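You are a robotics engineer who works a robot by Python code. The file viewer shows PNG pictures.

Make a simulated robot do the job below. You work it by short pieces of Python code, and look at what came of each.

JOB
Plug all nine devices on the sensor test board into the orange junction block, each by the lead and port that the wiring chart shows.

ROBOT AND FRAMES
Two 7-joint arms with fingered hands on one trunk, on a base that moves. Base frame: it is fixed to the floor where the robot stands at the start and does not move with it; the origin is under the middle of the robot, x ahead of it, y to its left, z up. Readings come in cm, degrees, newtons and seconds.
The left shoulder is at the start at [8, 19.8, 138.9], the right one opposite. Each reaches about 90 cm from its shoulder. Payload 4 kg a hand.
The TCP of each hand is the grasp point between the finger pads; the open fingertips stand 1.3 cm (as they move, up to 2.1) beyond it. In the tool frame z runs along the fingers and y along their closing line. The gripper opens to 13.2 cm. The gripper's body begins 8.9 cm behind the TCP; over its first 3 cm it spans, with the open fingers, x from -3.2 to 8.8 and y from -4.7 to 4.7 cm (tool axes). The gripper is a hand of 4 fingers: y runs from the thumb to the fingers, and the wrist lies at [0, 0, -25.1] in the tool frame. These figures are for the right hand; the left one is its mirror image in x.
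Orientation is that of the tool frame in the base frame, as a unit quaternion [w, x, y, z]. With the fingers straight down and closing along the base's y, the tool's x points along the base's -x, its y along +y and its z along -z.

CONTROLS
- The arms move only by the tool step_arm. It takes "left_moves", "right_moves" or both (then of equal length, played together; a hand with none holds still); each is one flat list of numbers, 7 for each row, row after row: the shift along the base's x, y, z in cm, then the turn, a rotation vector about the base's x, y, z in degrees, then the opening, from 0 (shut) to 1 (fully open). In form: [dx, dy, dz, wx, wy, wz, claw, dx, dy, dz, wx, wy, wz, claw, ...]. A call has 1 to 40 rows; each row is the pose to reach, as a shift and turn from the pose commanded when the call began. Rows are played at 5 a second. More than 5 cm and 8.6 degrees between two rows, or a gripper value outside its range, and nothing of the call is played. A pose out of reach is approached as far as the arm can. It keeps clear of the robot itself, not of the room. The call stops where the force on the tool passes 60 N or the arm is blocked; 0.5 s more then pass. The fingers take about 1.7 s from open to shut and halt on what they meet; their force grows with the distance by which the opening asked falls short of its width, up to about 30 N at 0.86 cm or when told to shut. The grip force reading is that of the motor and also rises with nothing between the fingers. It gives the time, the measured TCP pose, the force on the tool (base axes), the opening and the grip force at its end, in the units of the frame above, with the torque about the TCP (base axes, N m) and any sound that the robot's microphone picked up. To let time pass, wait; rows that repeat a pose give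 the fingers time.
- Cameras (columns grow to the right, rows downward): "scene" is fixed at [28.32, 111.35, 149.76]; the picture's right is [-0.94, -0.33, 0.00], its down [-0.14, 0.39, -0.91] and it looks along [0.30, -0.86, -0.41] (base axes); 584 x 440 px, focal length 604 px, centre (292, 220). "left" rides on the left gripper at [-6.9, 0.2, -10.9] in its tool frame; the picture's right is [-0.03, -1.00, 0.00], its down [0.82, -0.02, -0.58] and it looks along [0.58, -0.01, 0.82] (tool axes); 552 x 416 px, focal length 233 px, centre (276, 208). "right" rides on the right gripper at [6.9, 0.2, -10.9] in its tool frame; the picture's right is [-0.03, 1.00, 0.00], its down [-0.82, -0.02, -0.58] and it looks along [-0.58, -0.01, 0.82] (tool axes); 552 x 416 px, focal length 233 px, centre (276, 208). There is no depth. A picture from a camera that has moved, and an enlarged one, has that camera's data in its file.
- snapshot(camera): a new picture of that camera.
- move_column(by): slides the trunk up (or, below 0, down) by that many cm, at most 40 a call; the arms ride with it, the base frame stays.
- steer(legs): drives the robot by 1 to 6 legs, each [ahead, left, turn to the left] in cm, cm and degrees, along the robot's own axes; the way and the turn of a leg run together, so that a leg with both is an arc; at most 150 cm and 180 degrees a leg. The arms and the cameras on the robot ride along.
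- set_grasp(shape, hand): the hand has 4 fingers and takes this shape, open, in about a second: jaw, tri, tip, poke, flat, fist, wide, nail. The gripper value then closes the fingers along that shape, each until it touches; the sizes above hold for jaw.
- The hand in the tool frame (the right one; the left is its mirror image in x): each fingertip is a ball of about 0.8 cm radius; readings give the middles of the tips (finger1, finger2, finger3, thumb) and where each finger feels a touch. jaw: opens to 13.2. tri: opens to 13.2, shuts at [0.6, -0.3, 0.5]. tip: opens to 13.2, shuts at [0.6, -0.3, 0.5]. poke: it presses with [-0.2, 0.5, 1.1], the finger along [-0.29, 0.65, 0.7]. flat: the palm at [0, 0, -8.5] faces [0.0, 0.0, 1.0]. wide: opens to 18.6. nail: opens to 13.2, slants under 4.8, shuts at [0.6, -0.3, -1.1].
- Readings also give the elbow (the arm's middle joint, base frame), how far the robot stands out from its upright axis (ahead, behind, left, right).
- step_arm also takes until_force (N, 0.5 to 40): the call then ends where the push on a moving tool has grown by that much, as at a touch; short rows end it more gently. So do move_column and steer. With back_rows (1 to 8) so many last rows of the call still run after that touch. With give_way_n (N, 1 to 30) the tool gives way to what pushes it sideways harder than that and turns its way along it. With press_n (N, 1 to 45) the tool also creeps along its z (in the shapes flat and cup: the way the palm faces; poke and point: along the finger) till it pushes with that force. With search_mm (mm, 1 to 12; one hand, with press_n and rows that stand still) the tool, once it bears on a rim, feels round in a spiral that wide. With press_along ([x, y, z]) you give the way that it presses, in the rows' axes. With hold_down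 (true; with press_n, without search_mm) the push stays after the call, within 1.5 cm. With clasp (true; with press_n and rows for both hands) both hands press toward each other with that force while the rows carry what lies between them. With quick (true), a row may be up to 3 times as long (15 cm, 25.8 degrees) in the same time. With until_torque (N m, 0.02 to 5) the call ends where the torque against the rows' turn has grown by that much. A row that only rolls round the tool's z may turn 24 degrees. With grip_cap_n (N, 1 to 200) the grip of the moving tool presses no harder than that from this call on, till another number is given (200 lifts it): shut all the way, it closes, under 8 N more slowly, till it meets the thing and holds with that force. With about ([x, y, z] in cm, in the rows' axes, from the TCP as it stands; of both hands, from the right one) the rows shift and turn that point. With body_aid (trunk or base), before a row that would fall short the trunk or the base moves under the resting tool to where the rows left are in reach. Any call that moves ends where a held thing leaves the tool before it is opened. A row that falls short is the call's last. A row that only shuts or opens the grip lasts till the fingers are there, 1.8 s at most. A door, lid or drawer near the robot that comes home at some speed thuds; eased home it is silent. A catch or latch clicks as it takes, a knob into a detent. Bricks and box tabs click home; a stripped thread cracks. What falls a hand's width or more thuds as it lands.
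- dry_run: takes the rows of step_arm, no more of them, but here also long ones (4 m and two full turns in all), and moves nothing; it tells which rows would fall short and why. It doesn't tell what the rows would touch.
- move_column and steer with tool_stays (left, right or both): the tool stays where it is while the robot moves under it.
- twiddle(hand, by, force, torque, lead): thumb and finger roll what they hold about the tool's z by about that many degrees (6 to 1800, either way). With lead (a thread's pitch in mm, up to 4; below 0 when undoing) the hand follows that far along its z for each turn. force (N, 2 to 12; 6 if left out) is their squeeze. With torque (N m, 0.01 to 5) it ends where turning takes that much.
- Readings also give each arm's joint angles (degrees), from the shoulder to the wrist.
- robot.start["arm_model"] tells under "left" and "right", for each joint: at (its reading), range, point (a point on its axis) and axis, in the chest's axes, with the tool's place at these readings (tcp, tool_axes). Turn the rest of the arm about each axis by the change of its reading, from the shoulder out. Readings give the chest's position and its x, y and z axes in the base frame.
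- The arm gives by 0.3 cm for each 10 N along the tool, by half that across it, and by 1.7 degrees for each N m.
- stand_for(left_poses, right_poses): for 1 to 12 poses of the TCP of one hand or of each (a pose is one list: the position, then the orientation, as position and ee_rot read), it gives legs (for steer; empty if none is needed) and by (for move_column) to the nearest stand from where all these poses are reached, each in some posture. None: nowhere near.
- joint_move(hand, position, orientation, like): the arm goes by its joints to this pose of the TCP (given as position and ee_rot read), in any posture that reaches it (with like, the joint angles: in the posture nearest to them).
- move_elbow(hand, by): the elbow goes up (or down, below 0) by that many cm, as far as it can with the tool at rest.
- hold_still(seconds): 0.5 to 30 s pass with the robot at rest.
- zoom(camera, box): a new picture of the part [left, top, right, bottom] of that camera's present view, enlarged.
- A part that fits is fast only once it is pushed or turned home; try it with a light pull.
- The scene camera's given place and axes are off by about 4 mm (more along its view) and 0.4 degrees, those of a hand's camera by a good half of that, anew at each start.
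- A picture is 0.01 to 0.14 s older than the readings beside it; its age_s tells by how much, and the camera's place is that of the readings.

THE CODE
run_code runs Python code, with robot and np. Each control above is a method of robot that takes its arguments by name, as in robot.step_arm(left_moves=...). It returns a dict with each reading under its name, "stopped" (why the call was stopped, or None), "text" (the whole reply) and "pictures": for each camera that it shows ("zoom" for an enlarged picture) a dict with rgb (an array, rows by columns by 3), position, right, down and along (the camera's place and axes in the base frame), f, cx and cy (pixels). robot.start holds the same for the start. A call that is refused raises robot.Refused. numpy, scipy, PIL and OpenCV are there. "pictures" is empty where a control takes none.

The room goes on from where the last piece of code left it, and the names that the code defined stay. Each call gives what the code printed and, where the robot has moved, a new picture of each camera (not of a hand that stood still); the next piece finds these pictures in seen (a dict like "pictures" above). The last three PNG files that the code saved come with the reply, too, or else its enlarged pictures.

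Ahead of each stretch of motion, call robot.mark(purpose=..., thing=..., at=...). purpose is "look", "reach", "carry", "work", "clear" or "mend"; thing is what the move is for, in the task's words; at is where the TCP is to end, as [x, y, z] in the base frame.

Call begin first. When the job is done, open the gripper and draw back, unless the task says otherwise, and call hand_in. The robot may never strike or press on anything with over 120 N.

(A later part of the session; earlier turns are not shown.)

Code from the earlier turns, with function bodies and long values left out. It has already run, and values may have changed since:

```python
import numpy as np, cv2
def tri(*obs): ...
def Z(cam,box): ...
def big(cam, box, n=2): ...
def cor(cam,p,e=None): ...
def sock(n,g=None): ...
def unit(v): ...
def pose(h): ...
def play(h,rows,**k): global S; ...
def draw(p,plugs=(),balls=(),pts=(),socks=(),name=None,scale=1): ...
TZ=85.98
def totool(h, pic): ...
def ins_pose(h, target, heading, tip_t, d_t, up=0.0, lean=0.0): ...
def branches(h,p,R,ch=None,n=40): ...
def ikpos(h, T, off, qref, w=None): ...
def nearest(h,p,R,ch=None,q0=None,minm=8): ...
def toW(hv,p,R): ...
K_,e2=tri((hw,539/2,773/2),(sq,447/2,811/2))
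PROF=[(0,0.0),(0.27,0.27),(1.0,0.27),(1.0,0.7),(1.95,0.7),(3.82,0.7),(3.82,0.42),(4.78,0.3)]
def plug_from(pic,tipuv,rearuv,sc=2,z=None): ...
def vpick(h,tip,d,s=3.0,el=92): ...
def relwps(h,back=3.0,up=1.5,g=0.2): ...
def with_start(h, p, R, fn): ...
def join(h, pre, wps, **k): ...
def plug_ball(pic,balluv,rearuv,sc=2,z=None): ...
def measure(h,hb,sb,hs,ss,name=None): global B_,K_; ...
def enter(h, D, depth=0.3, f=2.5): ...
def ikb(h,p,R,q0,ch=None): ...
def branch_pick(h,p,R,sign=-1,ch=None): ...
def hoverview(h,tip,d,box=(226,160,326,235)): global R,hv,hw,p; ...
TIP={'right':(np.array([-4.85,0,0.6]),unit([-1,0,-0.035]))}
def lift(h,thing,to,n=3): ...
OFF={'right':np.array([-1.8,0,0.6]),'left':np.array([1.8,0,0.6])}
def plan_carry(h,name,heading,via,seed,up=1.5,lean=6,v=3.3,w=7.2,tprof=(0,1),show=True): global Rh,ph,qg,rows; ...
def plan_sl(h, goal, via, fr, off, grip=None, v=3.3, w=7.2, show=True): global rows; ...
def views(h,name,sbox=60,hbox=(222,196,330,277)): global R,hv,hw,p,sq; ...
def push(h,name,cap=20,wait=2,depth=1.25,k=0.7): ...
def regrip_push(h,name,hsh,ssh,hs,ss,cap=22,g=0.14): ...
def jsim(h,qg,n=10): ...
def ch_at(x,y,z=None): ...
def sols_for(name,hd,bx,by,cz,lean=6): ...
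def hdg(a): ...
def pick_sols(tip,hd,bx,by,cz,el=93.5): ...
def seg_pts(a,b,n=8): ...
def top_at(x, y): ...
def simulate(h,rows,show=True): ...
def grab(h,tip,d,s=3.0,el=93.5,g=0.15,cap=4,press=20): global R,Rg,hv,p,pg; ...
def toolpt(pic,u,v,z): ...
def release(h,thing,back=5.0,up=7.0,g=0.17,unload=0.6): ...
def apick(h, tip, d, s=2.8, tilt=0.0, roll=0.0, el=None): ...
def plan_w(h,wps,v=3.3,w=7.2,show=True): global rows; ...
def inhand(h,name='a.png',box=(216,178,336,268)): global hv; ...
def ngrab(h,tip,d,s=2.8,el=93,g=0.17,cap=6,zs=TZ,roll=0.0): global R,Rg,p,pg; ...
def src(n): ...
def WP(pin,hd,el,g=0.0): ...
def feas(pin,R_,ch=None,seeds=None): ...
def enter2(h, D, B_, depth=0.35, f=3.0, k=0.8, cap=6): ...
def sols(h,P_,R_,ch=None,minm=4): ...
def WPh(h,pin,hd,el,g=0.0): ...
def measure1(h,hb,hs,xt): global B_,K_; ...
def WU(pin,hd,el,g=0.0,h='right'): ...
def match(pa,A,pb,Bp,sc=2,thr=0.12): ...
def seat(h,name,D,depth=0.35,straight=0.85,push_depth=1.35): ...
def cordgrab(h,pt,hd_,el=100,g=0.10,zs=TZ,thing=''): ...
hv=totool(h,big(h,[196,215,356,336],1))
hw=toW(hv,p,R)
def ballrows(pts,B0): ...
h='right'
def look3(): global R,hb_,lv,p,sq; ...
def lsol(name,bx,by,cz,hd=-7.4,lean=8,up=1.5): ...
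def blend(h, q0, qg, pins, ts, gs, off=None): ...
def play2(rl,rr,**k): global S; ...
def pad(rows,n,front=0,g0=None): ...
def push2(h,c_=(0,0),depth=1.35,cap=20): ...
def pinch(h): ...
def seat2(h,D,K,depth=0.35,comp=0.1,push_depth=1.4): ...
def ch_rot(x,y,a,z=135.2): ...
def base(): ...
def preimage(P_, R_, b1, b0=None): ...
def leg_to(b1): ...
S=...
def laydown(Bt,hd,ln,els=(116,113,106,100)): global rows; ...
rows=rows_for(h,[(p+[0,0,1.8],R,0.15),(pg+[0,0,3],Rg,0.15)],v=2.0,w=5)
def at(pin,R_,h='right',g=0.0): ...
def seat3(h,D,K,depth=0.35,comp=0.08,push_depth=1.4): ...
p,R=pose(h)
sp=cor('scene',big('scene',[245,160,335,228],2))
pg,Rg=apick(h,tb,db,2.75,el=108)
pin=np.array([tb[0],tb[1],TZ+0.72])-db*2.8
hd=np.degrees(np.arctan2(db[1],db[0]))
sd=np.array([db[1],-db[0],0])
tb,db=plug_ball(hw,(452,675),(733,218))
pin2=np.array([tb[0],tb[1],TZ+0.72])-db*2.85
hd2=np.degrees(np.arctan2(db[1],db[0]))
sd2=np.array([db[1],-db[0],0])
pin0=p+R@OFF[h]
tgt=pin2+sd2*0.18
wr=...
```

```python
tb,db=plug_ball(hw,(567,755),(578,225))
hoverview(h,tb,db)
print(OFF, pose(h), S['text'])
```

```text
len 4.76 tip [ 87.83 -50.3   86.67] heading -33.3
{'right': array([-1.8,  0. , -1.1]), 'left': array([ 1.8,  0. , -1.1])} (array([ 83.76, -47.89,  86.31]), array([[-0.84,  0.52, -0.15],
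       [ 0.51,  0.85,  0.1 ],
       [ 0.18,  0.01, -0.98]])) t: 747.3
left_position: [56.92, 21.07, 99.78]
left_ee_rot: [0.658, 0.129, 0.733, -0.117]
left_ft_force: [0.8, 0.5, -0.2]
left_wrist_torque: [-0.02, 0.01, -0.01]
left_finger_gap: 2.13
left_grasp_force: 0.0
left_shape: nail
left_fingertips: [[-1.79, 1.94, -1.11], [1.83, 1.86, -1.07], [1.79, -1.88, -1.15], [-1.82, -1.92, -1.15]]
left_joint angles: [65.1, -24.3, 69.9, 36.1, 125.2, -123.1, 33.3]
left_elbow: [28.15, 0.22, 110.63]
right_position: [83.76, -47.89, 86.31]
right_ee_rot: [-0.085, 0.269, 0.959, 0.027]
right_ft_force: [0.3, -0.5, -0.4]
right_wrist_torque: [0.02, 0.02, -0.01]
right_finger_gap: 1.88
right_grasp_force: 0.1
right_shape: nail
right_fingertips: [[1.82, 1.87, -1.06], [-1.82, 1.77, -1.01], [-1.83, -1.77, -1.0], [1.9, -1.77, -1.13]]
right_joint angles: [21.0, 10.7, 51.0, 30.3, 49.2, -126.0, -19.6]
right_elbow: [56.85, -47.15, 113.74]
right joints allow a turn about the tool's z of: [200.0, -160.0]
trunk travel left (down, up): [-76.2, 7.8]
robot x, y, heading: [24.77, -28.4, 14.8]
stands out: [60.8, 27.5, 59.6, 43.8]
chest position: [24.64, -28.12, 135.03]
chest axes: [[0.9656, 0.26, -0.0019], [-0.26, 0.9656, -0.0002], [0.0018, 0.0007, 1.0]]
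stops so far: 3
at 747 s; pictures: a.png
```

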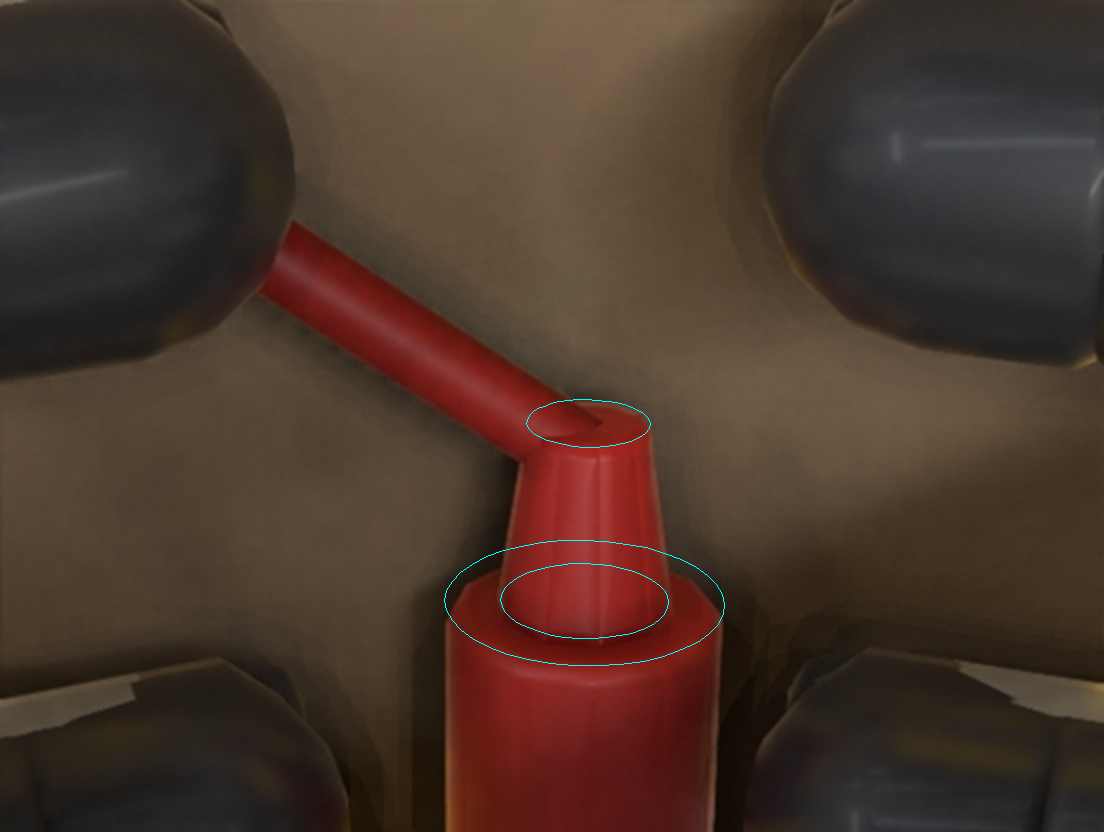

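```python
robot.mark(purpose='reach',thing='red plug for port 9',at=[83.8,-47.8,85.9])
ok=ngrab(h,tb,db,s=2.85,el=96,g=0.15); print(ok,TIP[h])
if ok: lift(h,'red plug to port 9',9)
```

```text
right t 748.0 stopped None p [ 83.83 -47.87  86.34] z [-0.08  0.05 -1.  ] F [-0.1, -0.1, -0.7] gap 1.88 grip 0.1 q [19.7, 5.8, 53.3, 35.1, 45.4, -123.1, -18.3] chest [24.61, -28.13, 135.03]
    right joints allow a turn about the tool's z of: [200.0, -160.0]
    stops so far: 3
right t 751.0 stopped None p [ 83.84 -47.69  85.77] z [-0.08  0.05 -1.  ] F [-0.7, 0.9, 4.2] gap 0.01 grip 6.1 q [19.7, 6.0, 52.5, 35.2, 44.9, -122.1, -18.9] chest [24.6, -28.12, 135.04]
    right_touch: [-, [-1.78, 0.89, -0.95], [-1.97, -0.85, -0.99], -]
    right joints allow a turn about the tool's z of: [200.0, -160.0]
    stops so far: 3
at [-0.02 -0.   -0.02] [[1.82, 0.52, -0.87], [-1.86, 1.37, -1.27], [-1.84, -1.33, -1.2], [1.89, -0.54, -0.98]]
True (array([-4.63, -0.  , -1.4 ]), array([-0.99, -0.  , -0.1 ]))
right t 752.1 stopped None p [ 83.72 -47.75  88.34] z [-0.08  0.05 -1.  ] F [0.2, -0.6, -0.5] gap 0.01 grip 6.0 q [19.8, 4.7, 57.4, 34.5, 47.8, -126.9, -15.9] chest [24.62, -28.13, 135.03]
    right_touch: [-, [-1.68, 0.87, -1.08], [-2.07, -0.71, -1.14], -]
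    right joints allow a turn about the tool's z of: [190.0, -170.0]
    stops so far: 3
at 752 s; pictures: scene, right, a.png
```

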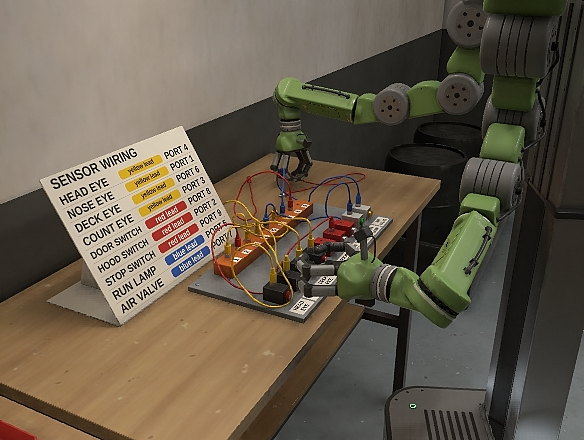

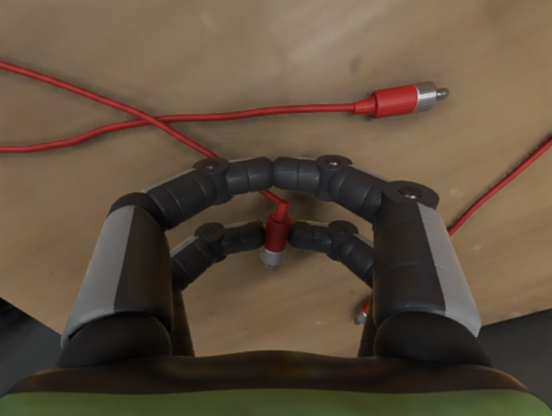

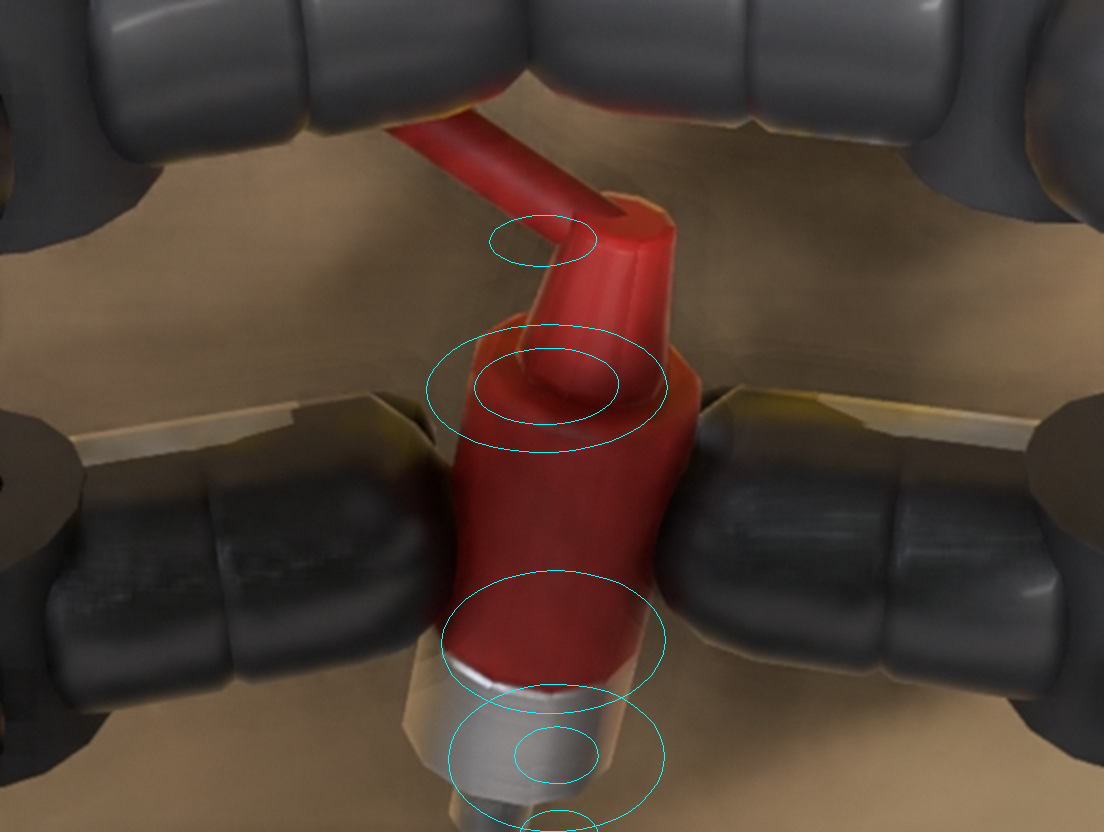

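```python
sb=cor('scene',big('scene',[235,150,400,275],2)); draw(sb,pts=[sock(9),sock('DOOR'),sock('STOP')],name='b.png')
hb=totool(h,big(h,[176,130,376,280],2)); 
t_=np.array([-4.55,-0.55,-1.3]); d_=unit([-1,-0.2,-0.06])
draw(hb,plugs=[(t_,d_)],name='a.png')
```

```text
at 752 s; pictures: b.png, a.png
```

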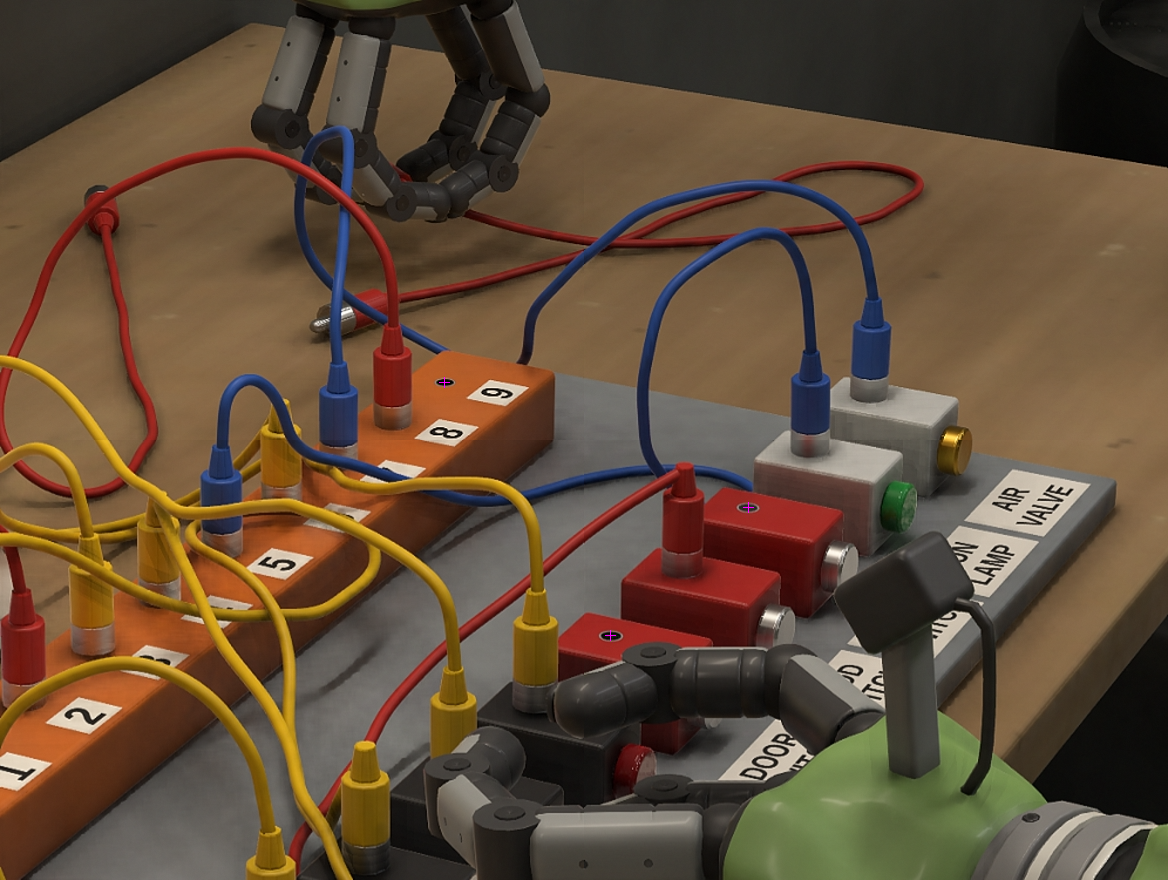

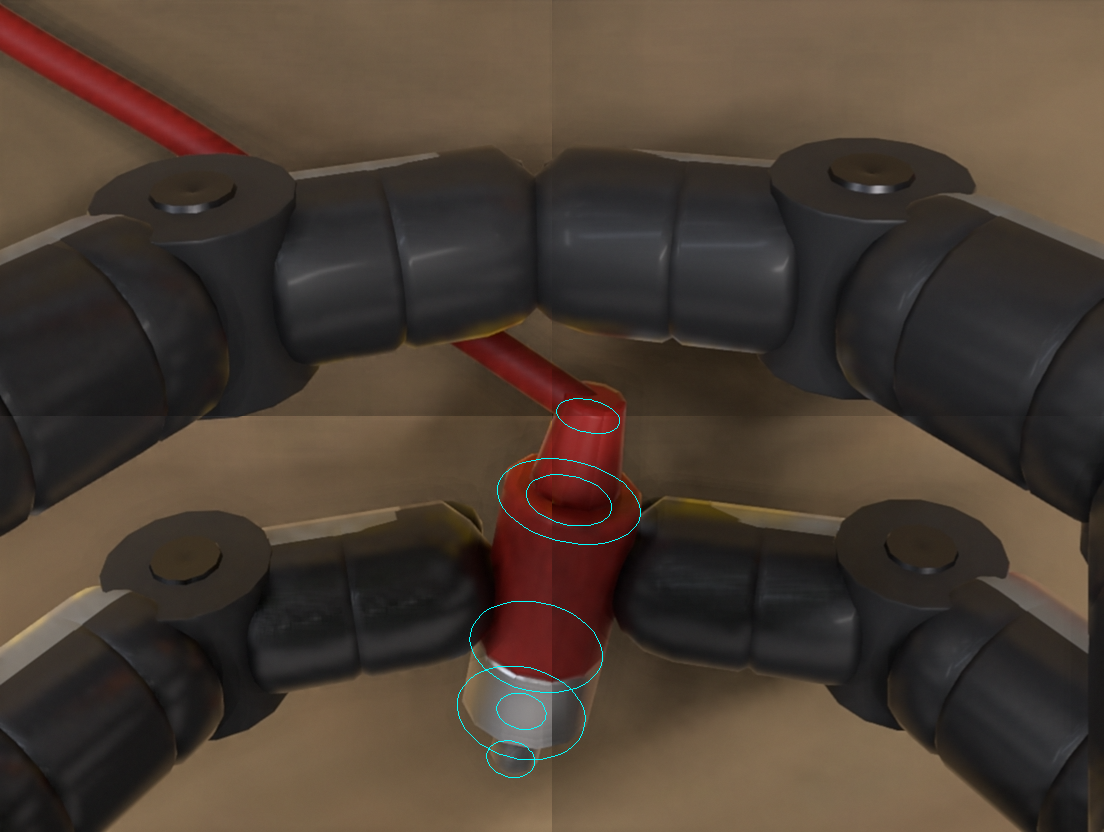

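```python
TIP[h]=(np.array([-4.55,-0.5,-1.3]),unit([-1,-0.17,-0.06]))
goal=ins_pose(h,sock(9),78,*TIP[h],up=1.5,lean=7)
print(goal[0],goal[1][:,2],goal[0]+goal[1]@OFF[h])
q0=np.array(S[h+'_joint angles']); print(q0)
pin_g=np.array([72.6,-37,96.3]); Pg=pin_g-goal[1]@OFF[h]
for q in sols(h,Pg,goal[1]): print(np.round(q))
print('goal'); 
for q in sols(h,*goal): print(np.round(q))
print(pinch(h))
```

```text
[ 74.87 -24.25  96.2 ] [ 0.2   0.98 -0.06] [ 74.92 -25.49  94.5 ]
[  19.8    4.7   57.4   34.5   47.8 -126.9  -15.9]
[  42.  -32.   75.   31.  130. -130.   21.]
[  42.  -21.   44.   63.  134. -132.   34.]
[  42.   -3.    5.   91.  136. -133.   41.]
goal
[  22.  -29.   59.   47.  119. -101.   10.]
[  22.  -33.   87.   11.  120. -101.   -3.]
[  22.  -18.   32.   71.  119. -102.   18.]
[  22.   -3.    1.   92.  118. -102.   23.]
[ 85.37 -48.81  89.33]
at 752 s; pictures: none, as the robot has not moved
```

```python
qg=sols(h,Pg,goal[1])[1]
pins=[(85.0,-48.8,92.0),(83.0,-48.3,95.5),(79.5,-46.5,97.8),(75.8,-43.5,98.2),(73.2,-40,97.2),(72.8,-37,96.3)]
ts=[0.04,0.22,0.48,0.74,0.93,1.0]
wps=blend(h,q0,qg,pins,ts,[0]*6); wps[-1]=at(pins[-1],goal[1])
for w_ in wps: print(np.round(w_[0],1),'z',np.round(w_[1][:,2],2),'x',np.round(w_[1][:,0],2))
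print(plan_w(h,wps,v=2.6,w=6.5))
```

```text
[ 83.5 -47.6  91. ] z [-0.02  0.1  -0.99] x [-0.81  0.58  0.07]
[ 81.9 -46.7  94.7] z [ 0.12  0.32 -0.94] x [-0.69  0.71  0.15]
[ 78.8 -44.5  97.7] z [ 0.25  0.61 -0.76] x [-0.53  0.74  0.41]
[ 75.4 -41.6  99. ] z [ 0.3   0.83 -0.47] x [-0.38  0.55  0.74]
[ 73.1 -38.5  98.7] z [ 0.27  0.94 -0.18] x [-0.23  0.25  0.94]
[ 72.8 -35.8  98. ] z [ 0.2   0.98 -0.06] x [-0.15  0.09  0.98]
3 [ 83.  -47.4  92.8] wrist [ 82. -52. 117.] elb [ 52. -47. 114.] [  24   -6   69   39   58 -129  -10] 
6 [ 81.  -46.1  95.9] wrist [ 77. -57. 118.] elb [ 48. -48. 114.] [  31  -18   79   44   72 -127   -4] 
9 [ 78.6 -44.3  97.8] wrist [ 72. -60. 116.] elb [ 44. -48. 114.] [  38  -30   84   47   86 -123    1] 
12 [ 76.1 -42.3  98.9] wrist [ 69. -62. 112.] elb [ 42. -48. 114.] [  43  -36   87   44  101 -124    6] 
15 [ 73.9 -40.   98.9] wrist [ 67. -63. 107.] elb [ 41. -47. 113.] [  46  -38   86   36  115 -127   12] 
18 [ 72.8 -36.5  98.2] wrist [ 67. -61. 101.] elb [ 42. -48. 112.] [  43  -33   81   26  127 -129   17] 
19 [ 72.8 -35.8  98. ] wrist [ 68. -60. 100.] elb [ 43. -48. 112.] [  42  -32   80   25  129 -129   18] 
19 rows every row is in reach
True
at 752 s; pictures: scene
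```

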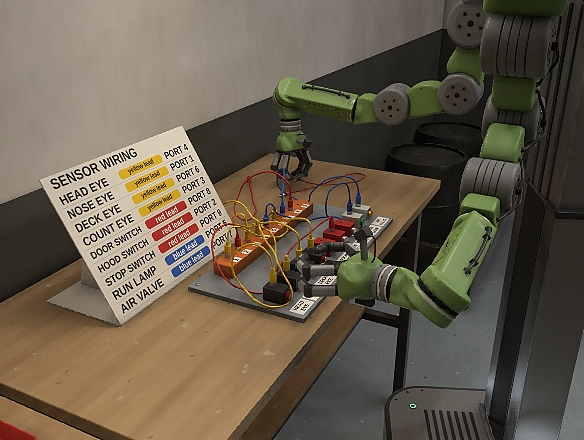

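```python
robot.mark(purpose='carry',thing='red plug to port 9',at=[74.9,-24.3,96.2])
play(h,rows)
inhand(h,box=(196,160,356,280))
sb=cor('scene',big('scene',[235,150,400,275],2)); draw(sb,pts=[sock(9)],name='b.png')
```

```text
right t 756.2 stopped None p [ 72.94 -35.86  98.05] z [ 0.2   0.98 -0.06] F [0.1, 0.7, -0.3] gap 0.01 grip 6.2 q [41.5, -32.0, 80.4, 24.0, 128.8, -129.5, 18.0] chest [24.52, -28.27, 134.98]
    right_touch: [-, [-1.66, 0.85, -1.1], [-2.1, -0.71, -1.14], -]
    right joints allow a turn about the tool's z of: [160.0, -210.0]
    stops so far: 3
at 756 s; pictures: scene, right, a.png, b.png
```

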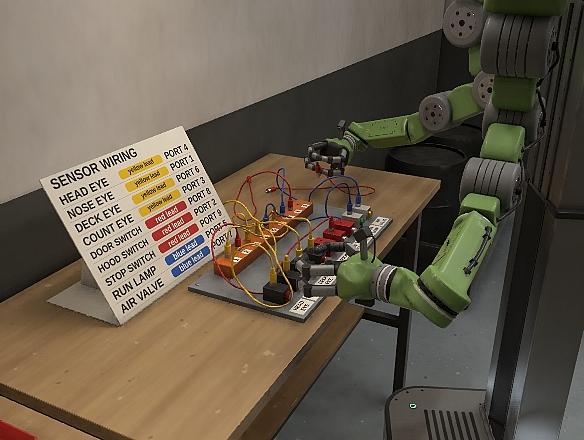

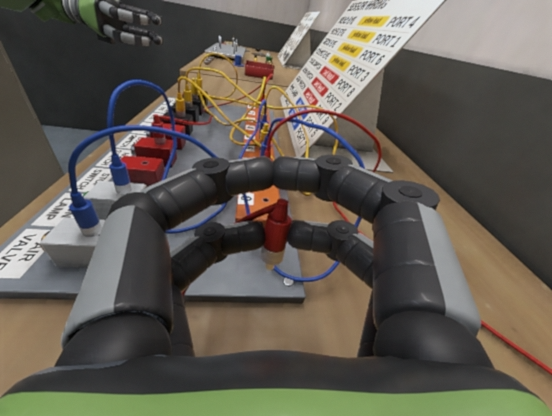

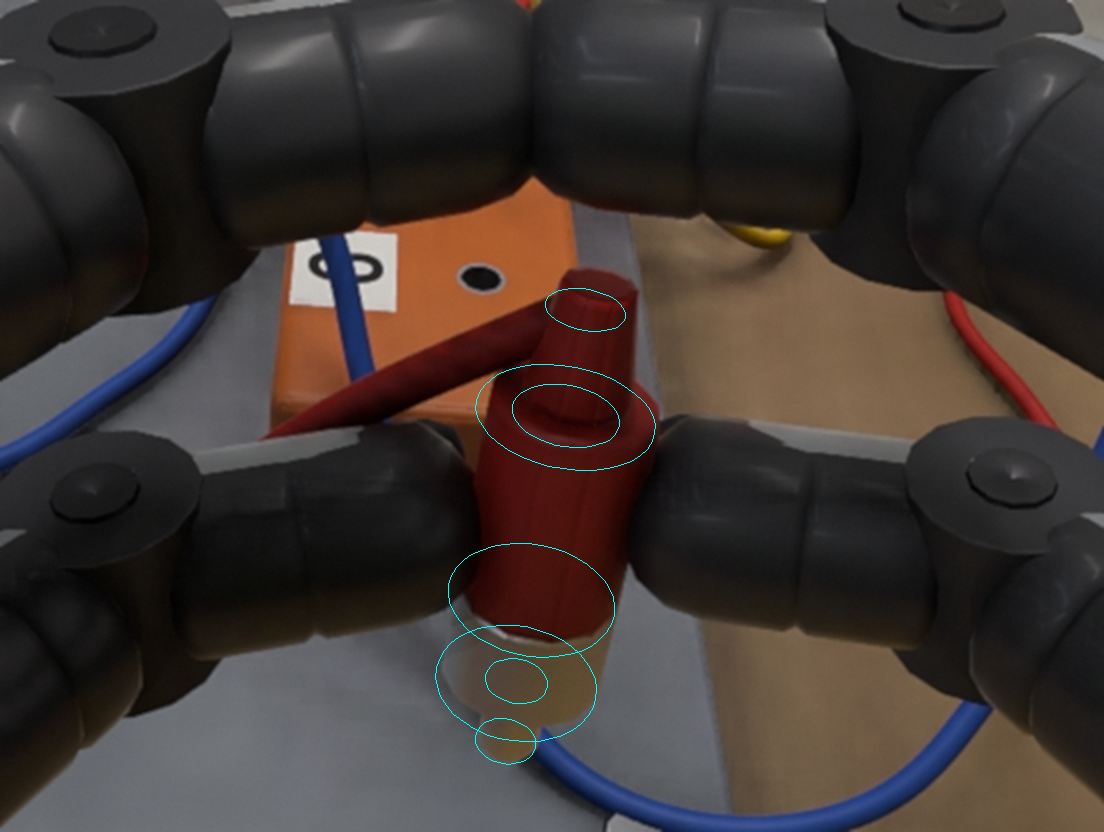

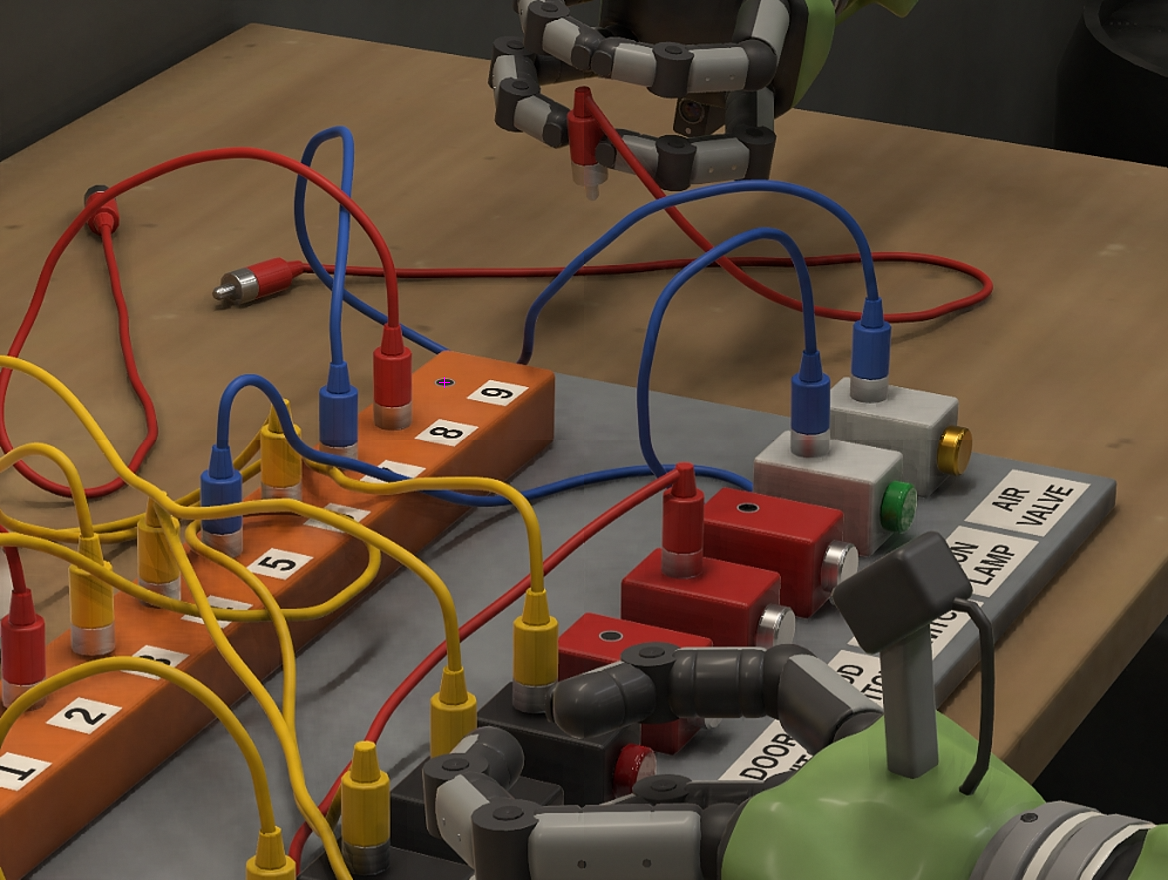

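```python
print(PROF)
p,R=pose(h); hw=toW(hv,p,R)
tipw,e1=tri((hw,506/2,738/2),(sb,592,192)); rear,e2=tri((hw,599/2,286/2),(sb,583,90))
print(tipw,e1,rear,e2,'len',np.linalg.norm(tipw-rear)+.27,'dir',unit(tipw-rear),'tool',R.T@(tipw-p),R.T@unit(tipw-rear))
hf=toW(totool(h,seen['right']),p,R)
match(sb,[(526,350),(545,292),(600,243),(660,207),(740,186),(820,207),(868,270)],hw,[(320,225),(345,310),(362,385)],sc=1) if False else None
hb=toW(totool(h,big(h,[40,60,400,330],2)),p,R); draw(hb,name='a.png',pts=[sock(9)])
sq=cor('scene',Z('scene',[300,150,345,184])); draw(sq,name='b.png',scale=2,plugs=[(p+R@TIP[h][0],R@TIP[h][1])])
```

```text
[(0, 0.0), (0.27, 0.27), (1.0, 0.27), (1.0, 0.7), (1.95, 0.7), (3.82, 0.7), (3.82, 0.42), (4.78, 0.3)]
[ 72.86 -37.49  93.95] [0.03, 0.03] [ 73.09 -36.68  98.32] [0.07, 0.07] len 4.727003990796227 dir [-0.05 -0.18 -0.98] tool [-4.18 -0.47 -1.36] [-0.97 -0.18 -0.13]
at 756 s; pictures: a.png, b.png
```

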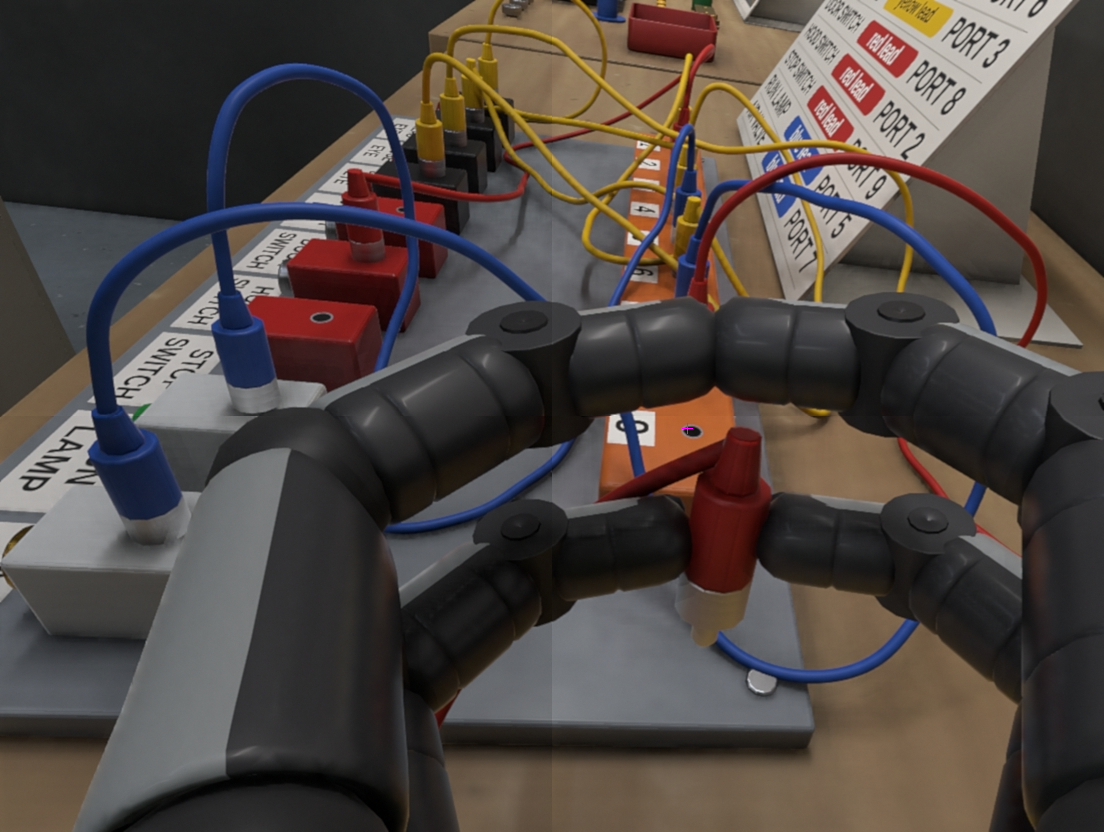

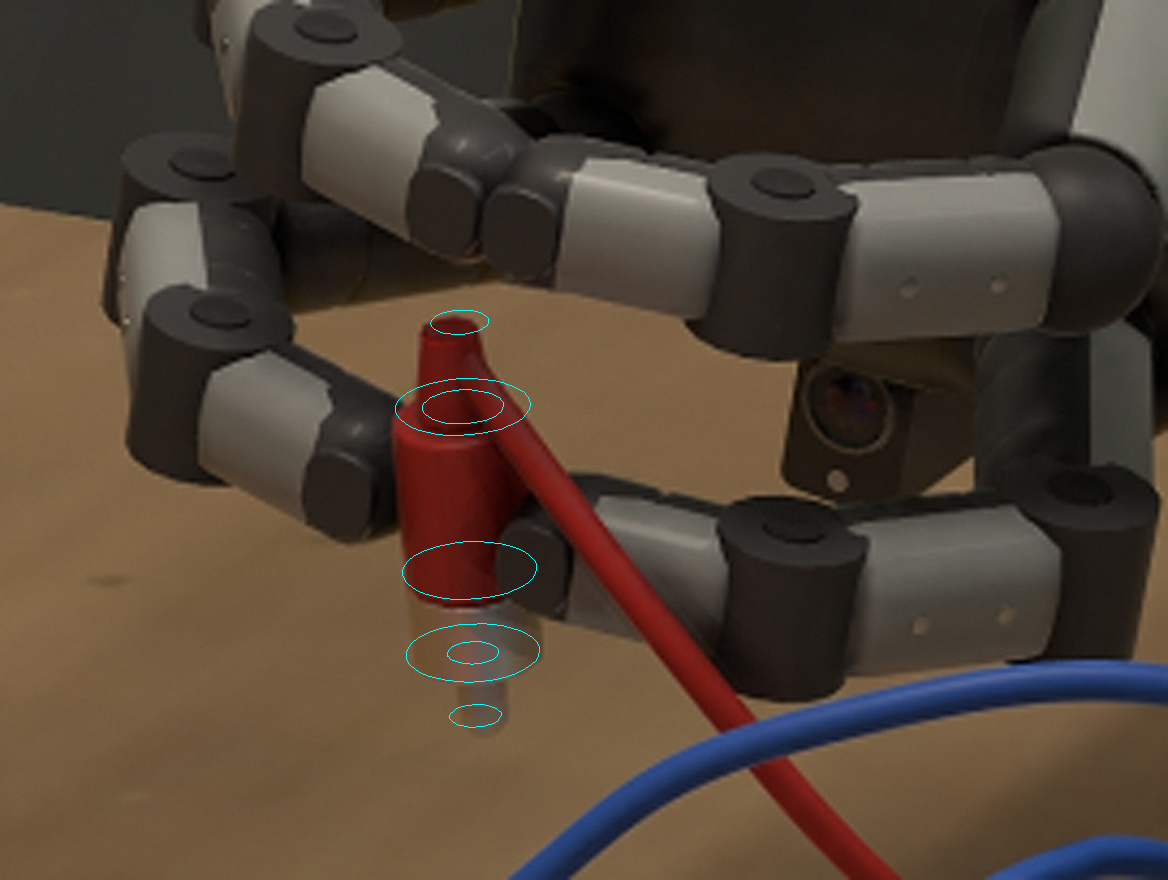

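```python
match(hb,[(640,475),(626,418),(545,298),(470,245),(400,220),(320,212),(200,227),(120,275)],sb,[(524,360),(528,325),(545,292),(570,265),(600,243),(630,222),(660,205),(700,192),(750,186),(790,193),(825,208),(855,240),(870,285)],sc=1,thr=0.2)
match(hb,[(735,190),(800,190),(870,215),(940,265),(985,320),(975,500),(905,630),(810,675),(730,645)],sb,[(338,355),(340,270),(347,190),(345,140),(333,131),(312,150),(299,205),(310,260),(345,297),(395,327),(440,350)],sc=1,thr=0.2)
match(hb,[(705,250),(740,195),(850,160),(950,182),(1030,250),(1040,310)],sb,[(393,320),(390,270),(370,225),(320,180),(250,153),(180,163),(110,197),(60,250),(20,330),(2,400)],sc=1,thr=0.2)
```

```text
(640, 475) [[72.7, -29.1, 90.8], [72.7, -29.1, 90.9], [72.7, -29.7, 91.5]]
(626, 418) [[72.3, -27.8, 92.1], [72.3, -27.9, 92.2], [72.3, -28.1, 92.3]]
(545, 298) [[69.9, -26.6, 95.5]]
(470, 245) [[68.0, -26.8, 97.1]]
(400, 220) [[66.4, -27.4, 97.9]]
(320, 212) [[64.9, -28.1, 98.2]]
(200, 227) [[62.5, -28.7, 98.0]]
(120, 275) [[60.8, -29.0, 96.8], [60.7, -28.9, 96.8], [60.3, -28.3, 96.5]]
(735, 190) [[76.7, -20.1, 96.9], [77.0, -19.1, 96.6], [76.9, -19.1, 96.5]]
(800, 190) [[77.9, -23.8, 98.3], [78.7, -21.5, 97.5]]
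(870, 215) [[79.0, -26.8, 98.7], [79.8, -25.1, 98.2]]
(940, 265) [[80.4, -29.0, 98.3], [80.4, -29.0, 98.3], [80.4, -28.9, 98.2]]
(985, 320) [[81.0, -30.9, 97.6], [81.1, -30.9, 97.6], [81.1, -30.8, 97.6]]
(975, 500) [[81.4, -33.2, 93.3], [82.5, -32.0, 92.2]]
(905, 630) [[80.3, -34.2, 89.0]]
(810, 675) []
(730, 645) []
(705, 250) [[75.5, -21.9, 95.3]]
(740, 195) [[76.4, -22.2, 97.4]]
(850, 160) [[79.7, -22.7, 99.0], [85.0, -10.4, 95.6]]
(950, 182) [[83.5, -22.9, 98.7], [83.9, -22.3, 98.6], [84.0, -22.2, 98.6]]
(1030, 250) [[85.4, -25.8, 97.5], [85.5, -25.7, 97.5], [85.5, -25.6, 97.5]]
(1040, 310) [[84.5, -28.6, 96.9], [89.0, -23.3, 94.3]]
at 756 s; pictures: none, as the robot has not moved
```

```python
TIP[h]=(np.array([-4.46,-0.52,-1.39]),unit([-0.97,-0.17,-0.11]))
goal=ins_pose(h,sock(9),78,*TIP[h],up=1.5,lean=9.5); print(goal[0],goal[1][:,2],goal[1][:,1])
pg_=goal[0]+goal[1]@OFF[h]
wps=[at(pg_+[-0.6,-6,1.3],goal[1]),at(pg_+[-0.1,-1.5,0.5],goal[1]),(goal[0],goal[1],0)]
if plan_w(h,wps,v=1.8,show=False):
    play(h,rows); views(h,9,sbox=50,hbox=(218,205,334,292))
```

```text
[ 74.89 -24.2   96.12] [ 0.2   0.98 -0.05] [ 0.97 -0.19  0.17]
9 rows every row is in reach
right t 758.7 stopped None p [ 74.65 -23.9   95.97] z [ 0.2   0.98 -0.06] F [0.5, -0.8, 0.8] gap 0.01 grip 5.8 q [21.1, -32.9, 74.6, 29.4, 120.0, -101.0, 3.1] chest [24.5, -28.24, 134.97]
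    right_touch: [-, [-1.79, 0.83, -1.15], [-2.05, -0.7, -1.09], -]
    right joints allow a turn about the tool's z of: [180.0, -190.0]
    stops so far: 3
at 759 s; pictures: scene, right, a.png, b.png
```

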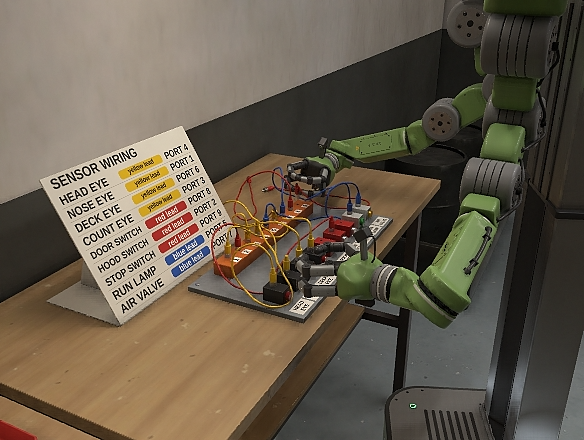

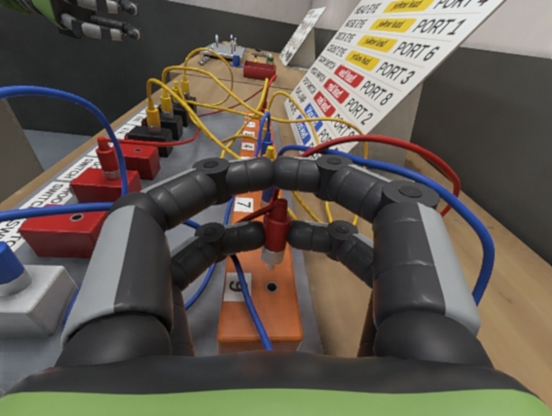

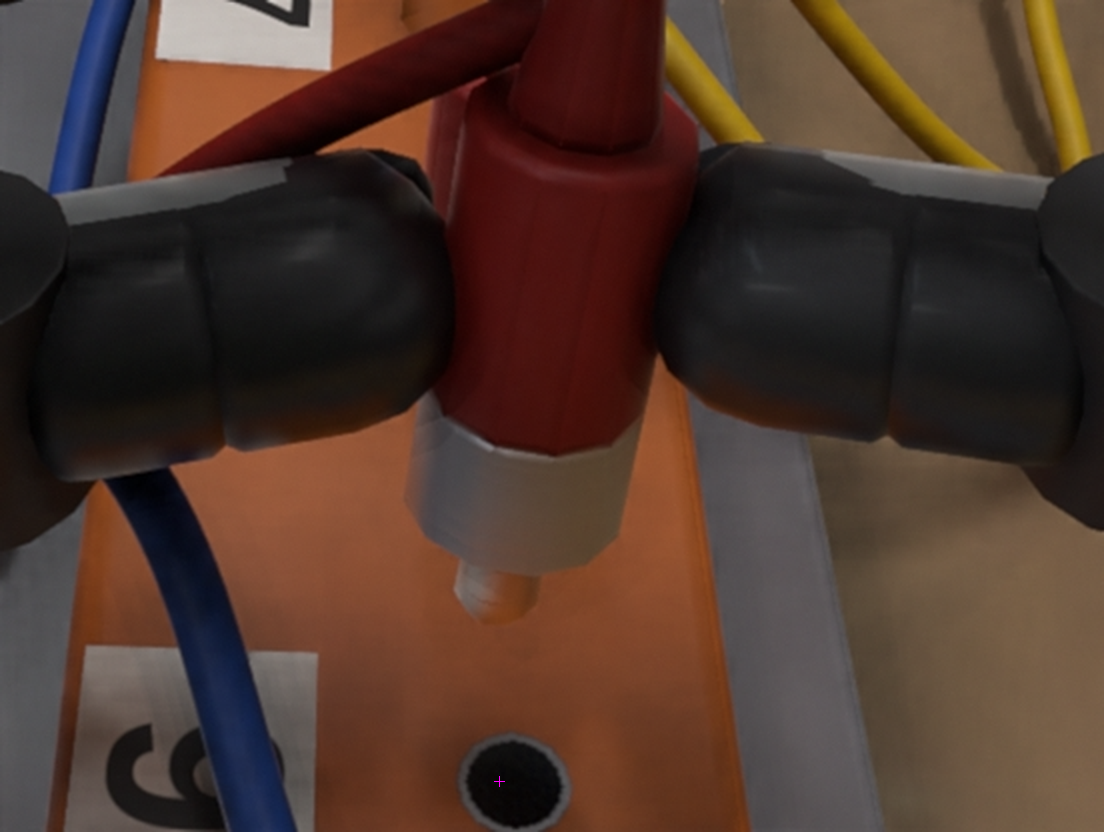

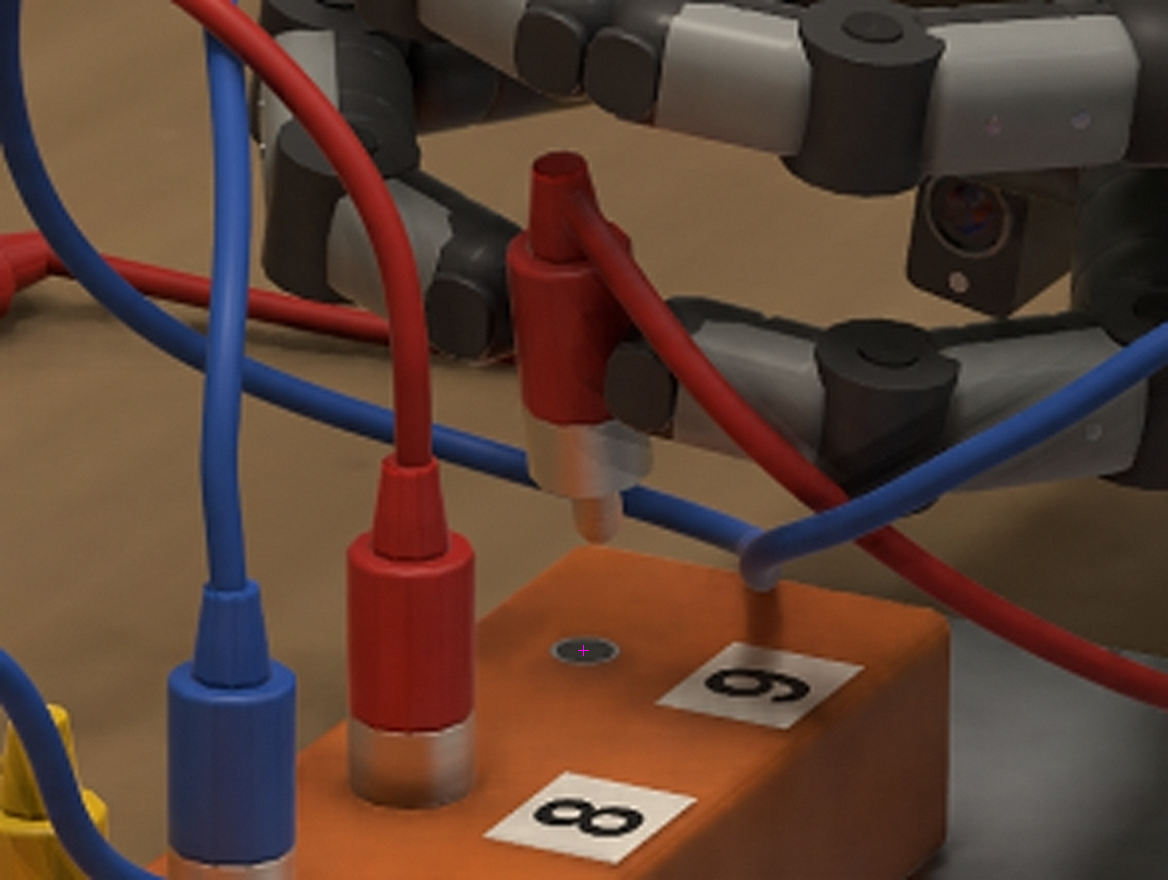

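```python
D=measure(h,(496,588),(598,520),(514,783),(586,650)); print(pinch(h))
```

```text
ball [ 74.58 -25.55  91.93] [0.03, 0.03] tool [-4.11 -0.42 -1.41] socket [ 74.85 -25.9   90.23] [0.05, 0.05] diff [ 0.27 -0.34 -1.7 ]
[ 74.68 -25.13  94.24]
at 759 s; pictures: none, as the robot has not moved
```

```python
robot.mark(purpose='work',thing='red plug into port 9',at=[75.0,-24.7,93.5])
ok=seat3(h,D,K_); print(ok); views(h,9,sbox=50,hbox=(218,205,334,292))
```

```text
right t 760.0 stopped None p [ 75.06 -24.35  94.99] z [ 0.2   0.98 -0.05] F [0.7, -0.6, -0.1] gap 0.01 grip 5.5 q [21.8, -30.1, 72.1, 27.8, 120.4, -101.9, 2.2] chest [24.53, -28.25, 134.97]
    right_touch: [-, [-1.76, 0.74, -1.15], [-1.93, -0.7, -1.16], -]
    right joints allow a turn about the tool's z of: [180.0, -190.0]
    stops so far: 3
residual [-0.14  0.11 -0.05]
right t 761.1 stopped None p [ 74.81 -24.29  94.49] z [ 0.2   0.98 -0.05] F [-0.6, 0.0, 1.7] gap 0.01 grip 6.5 q [21.6, -29.2, 70.8, 27.3, 120.4, -101.6, 1.1] chest [24.47, -28.23, 134.98]
    right_touch: [-, [-1.84, 0.69, -1.07], [-1.99, -0.77, -1.03], -]
    right joints allow a turn about the tool's z of: [180.0, -180.0]
    stops so far: 3
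entered [ 0.16 -0.39 -1.48] wanted 0.26792132420537484 -0.3434354596132465 -1.7821840772786164
!! contact at the mouth
False
at 761 s; pictures: scene, right, a.png, b.png
```

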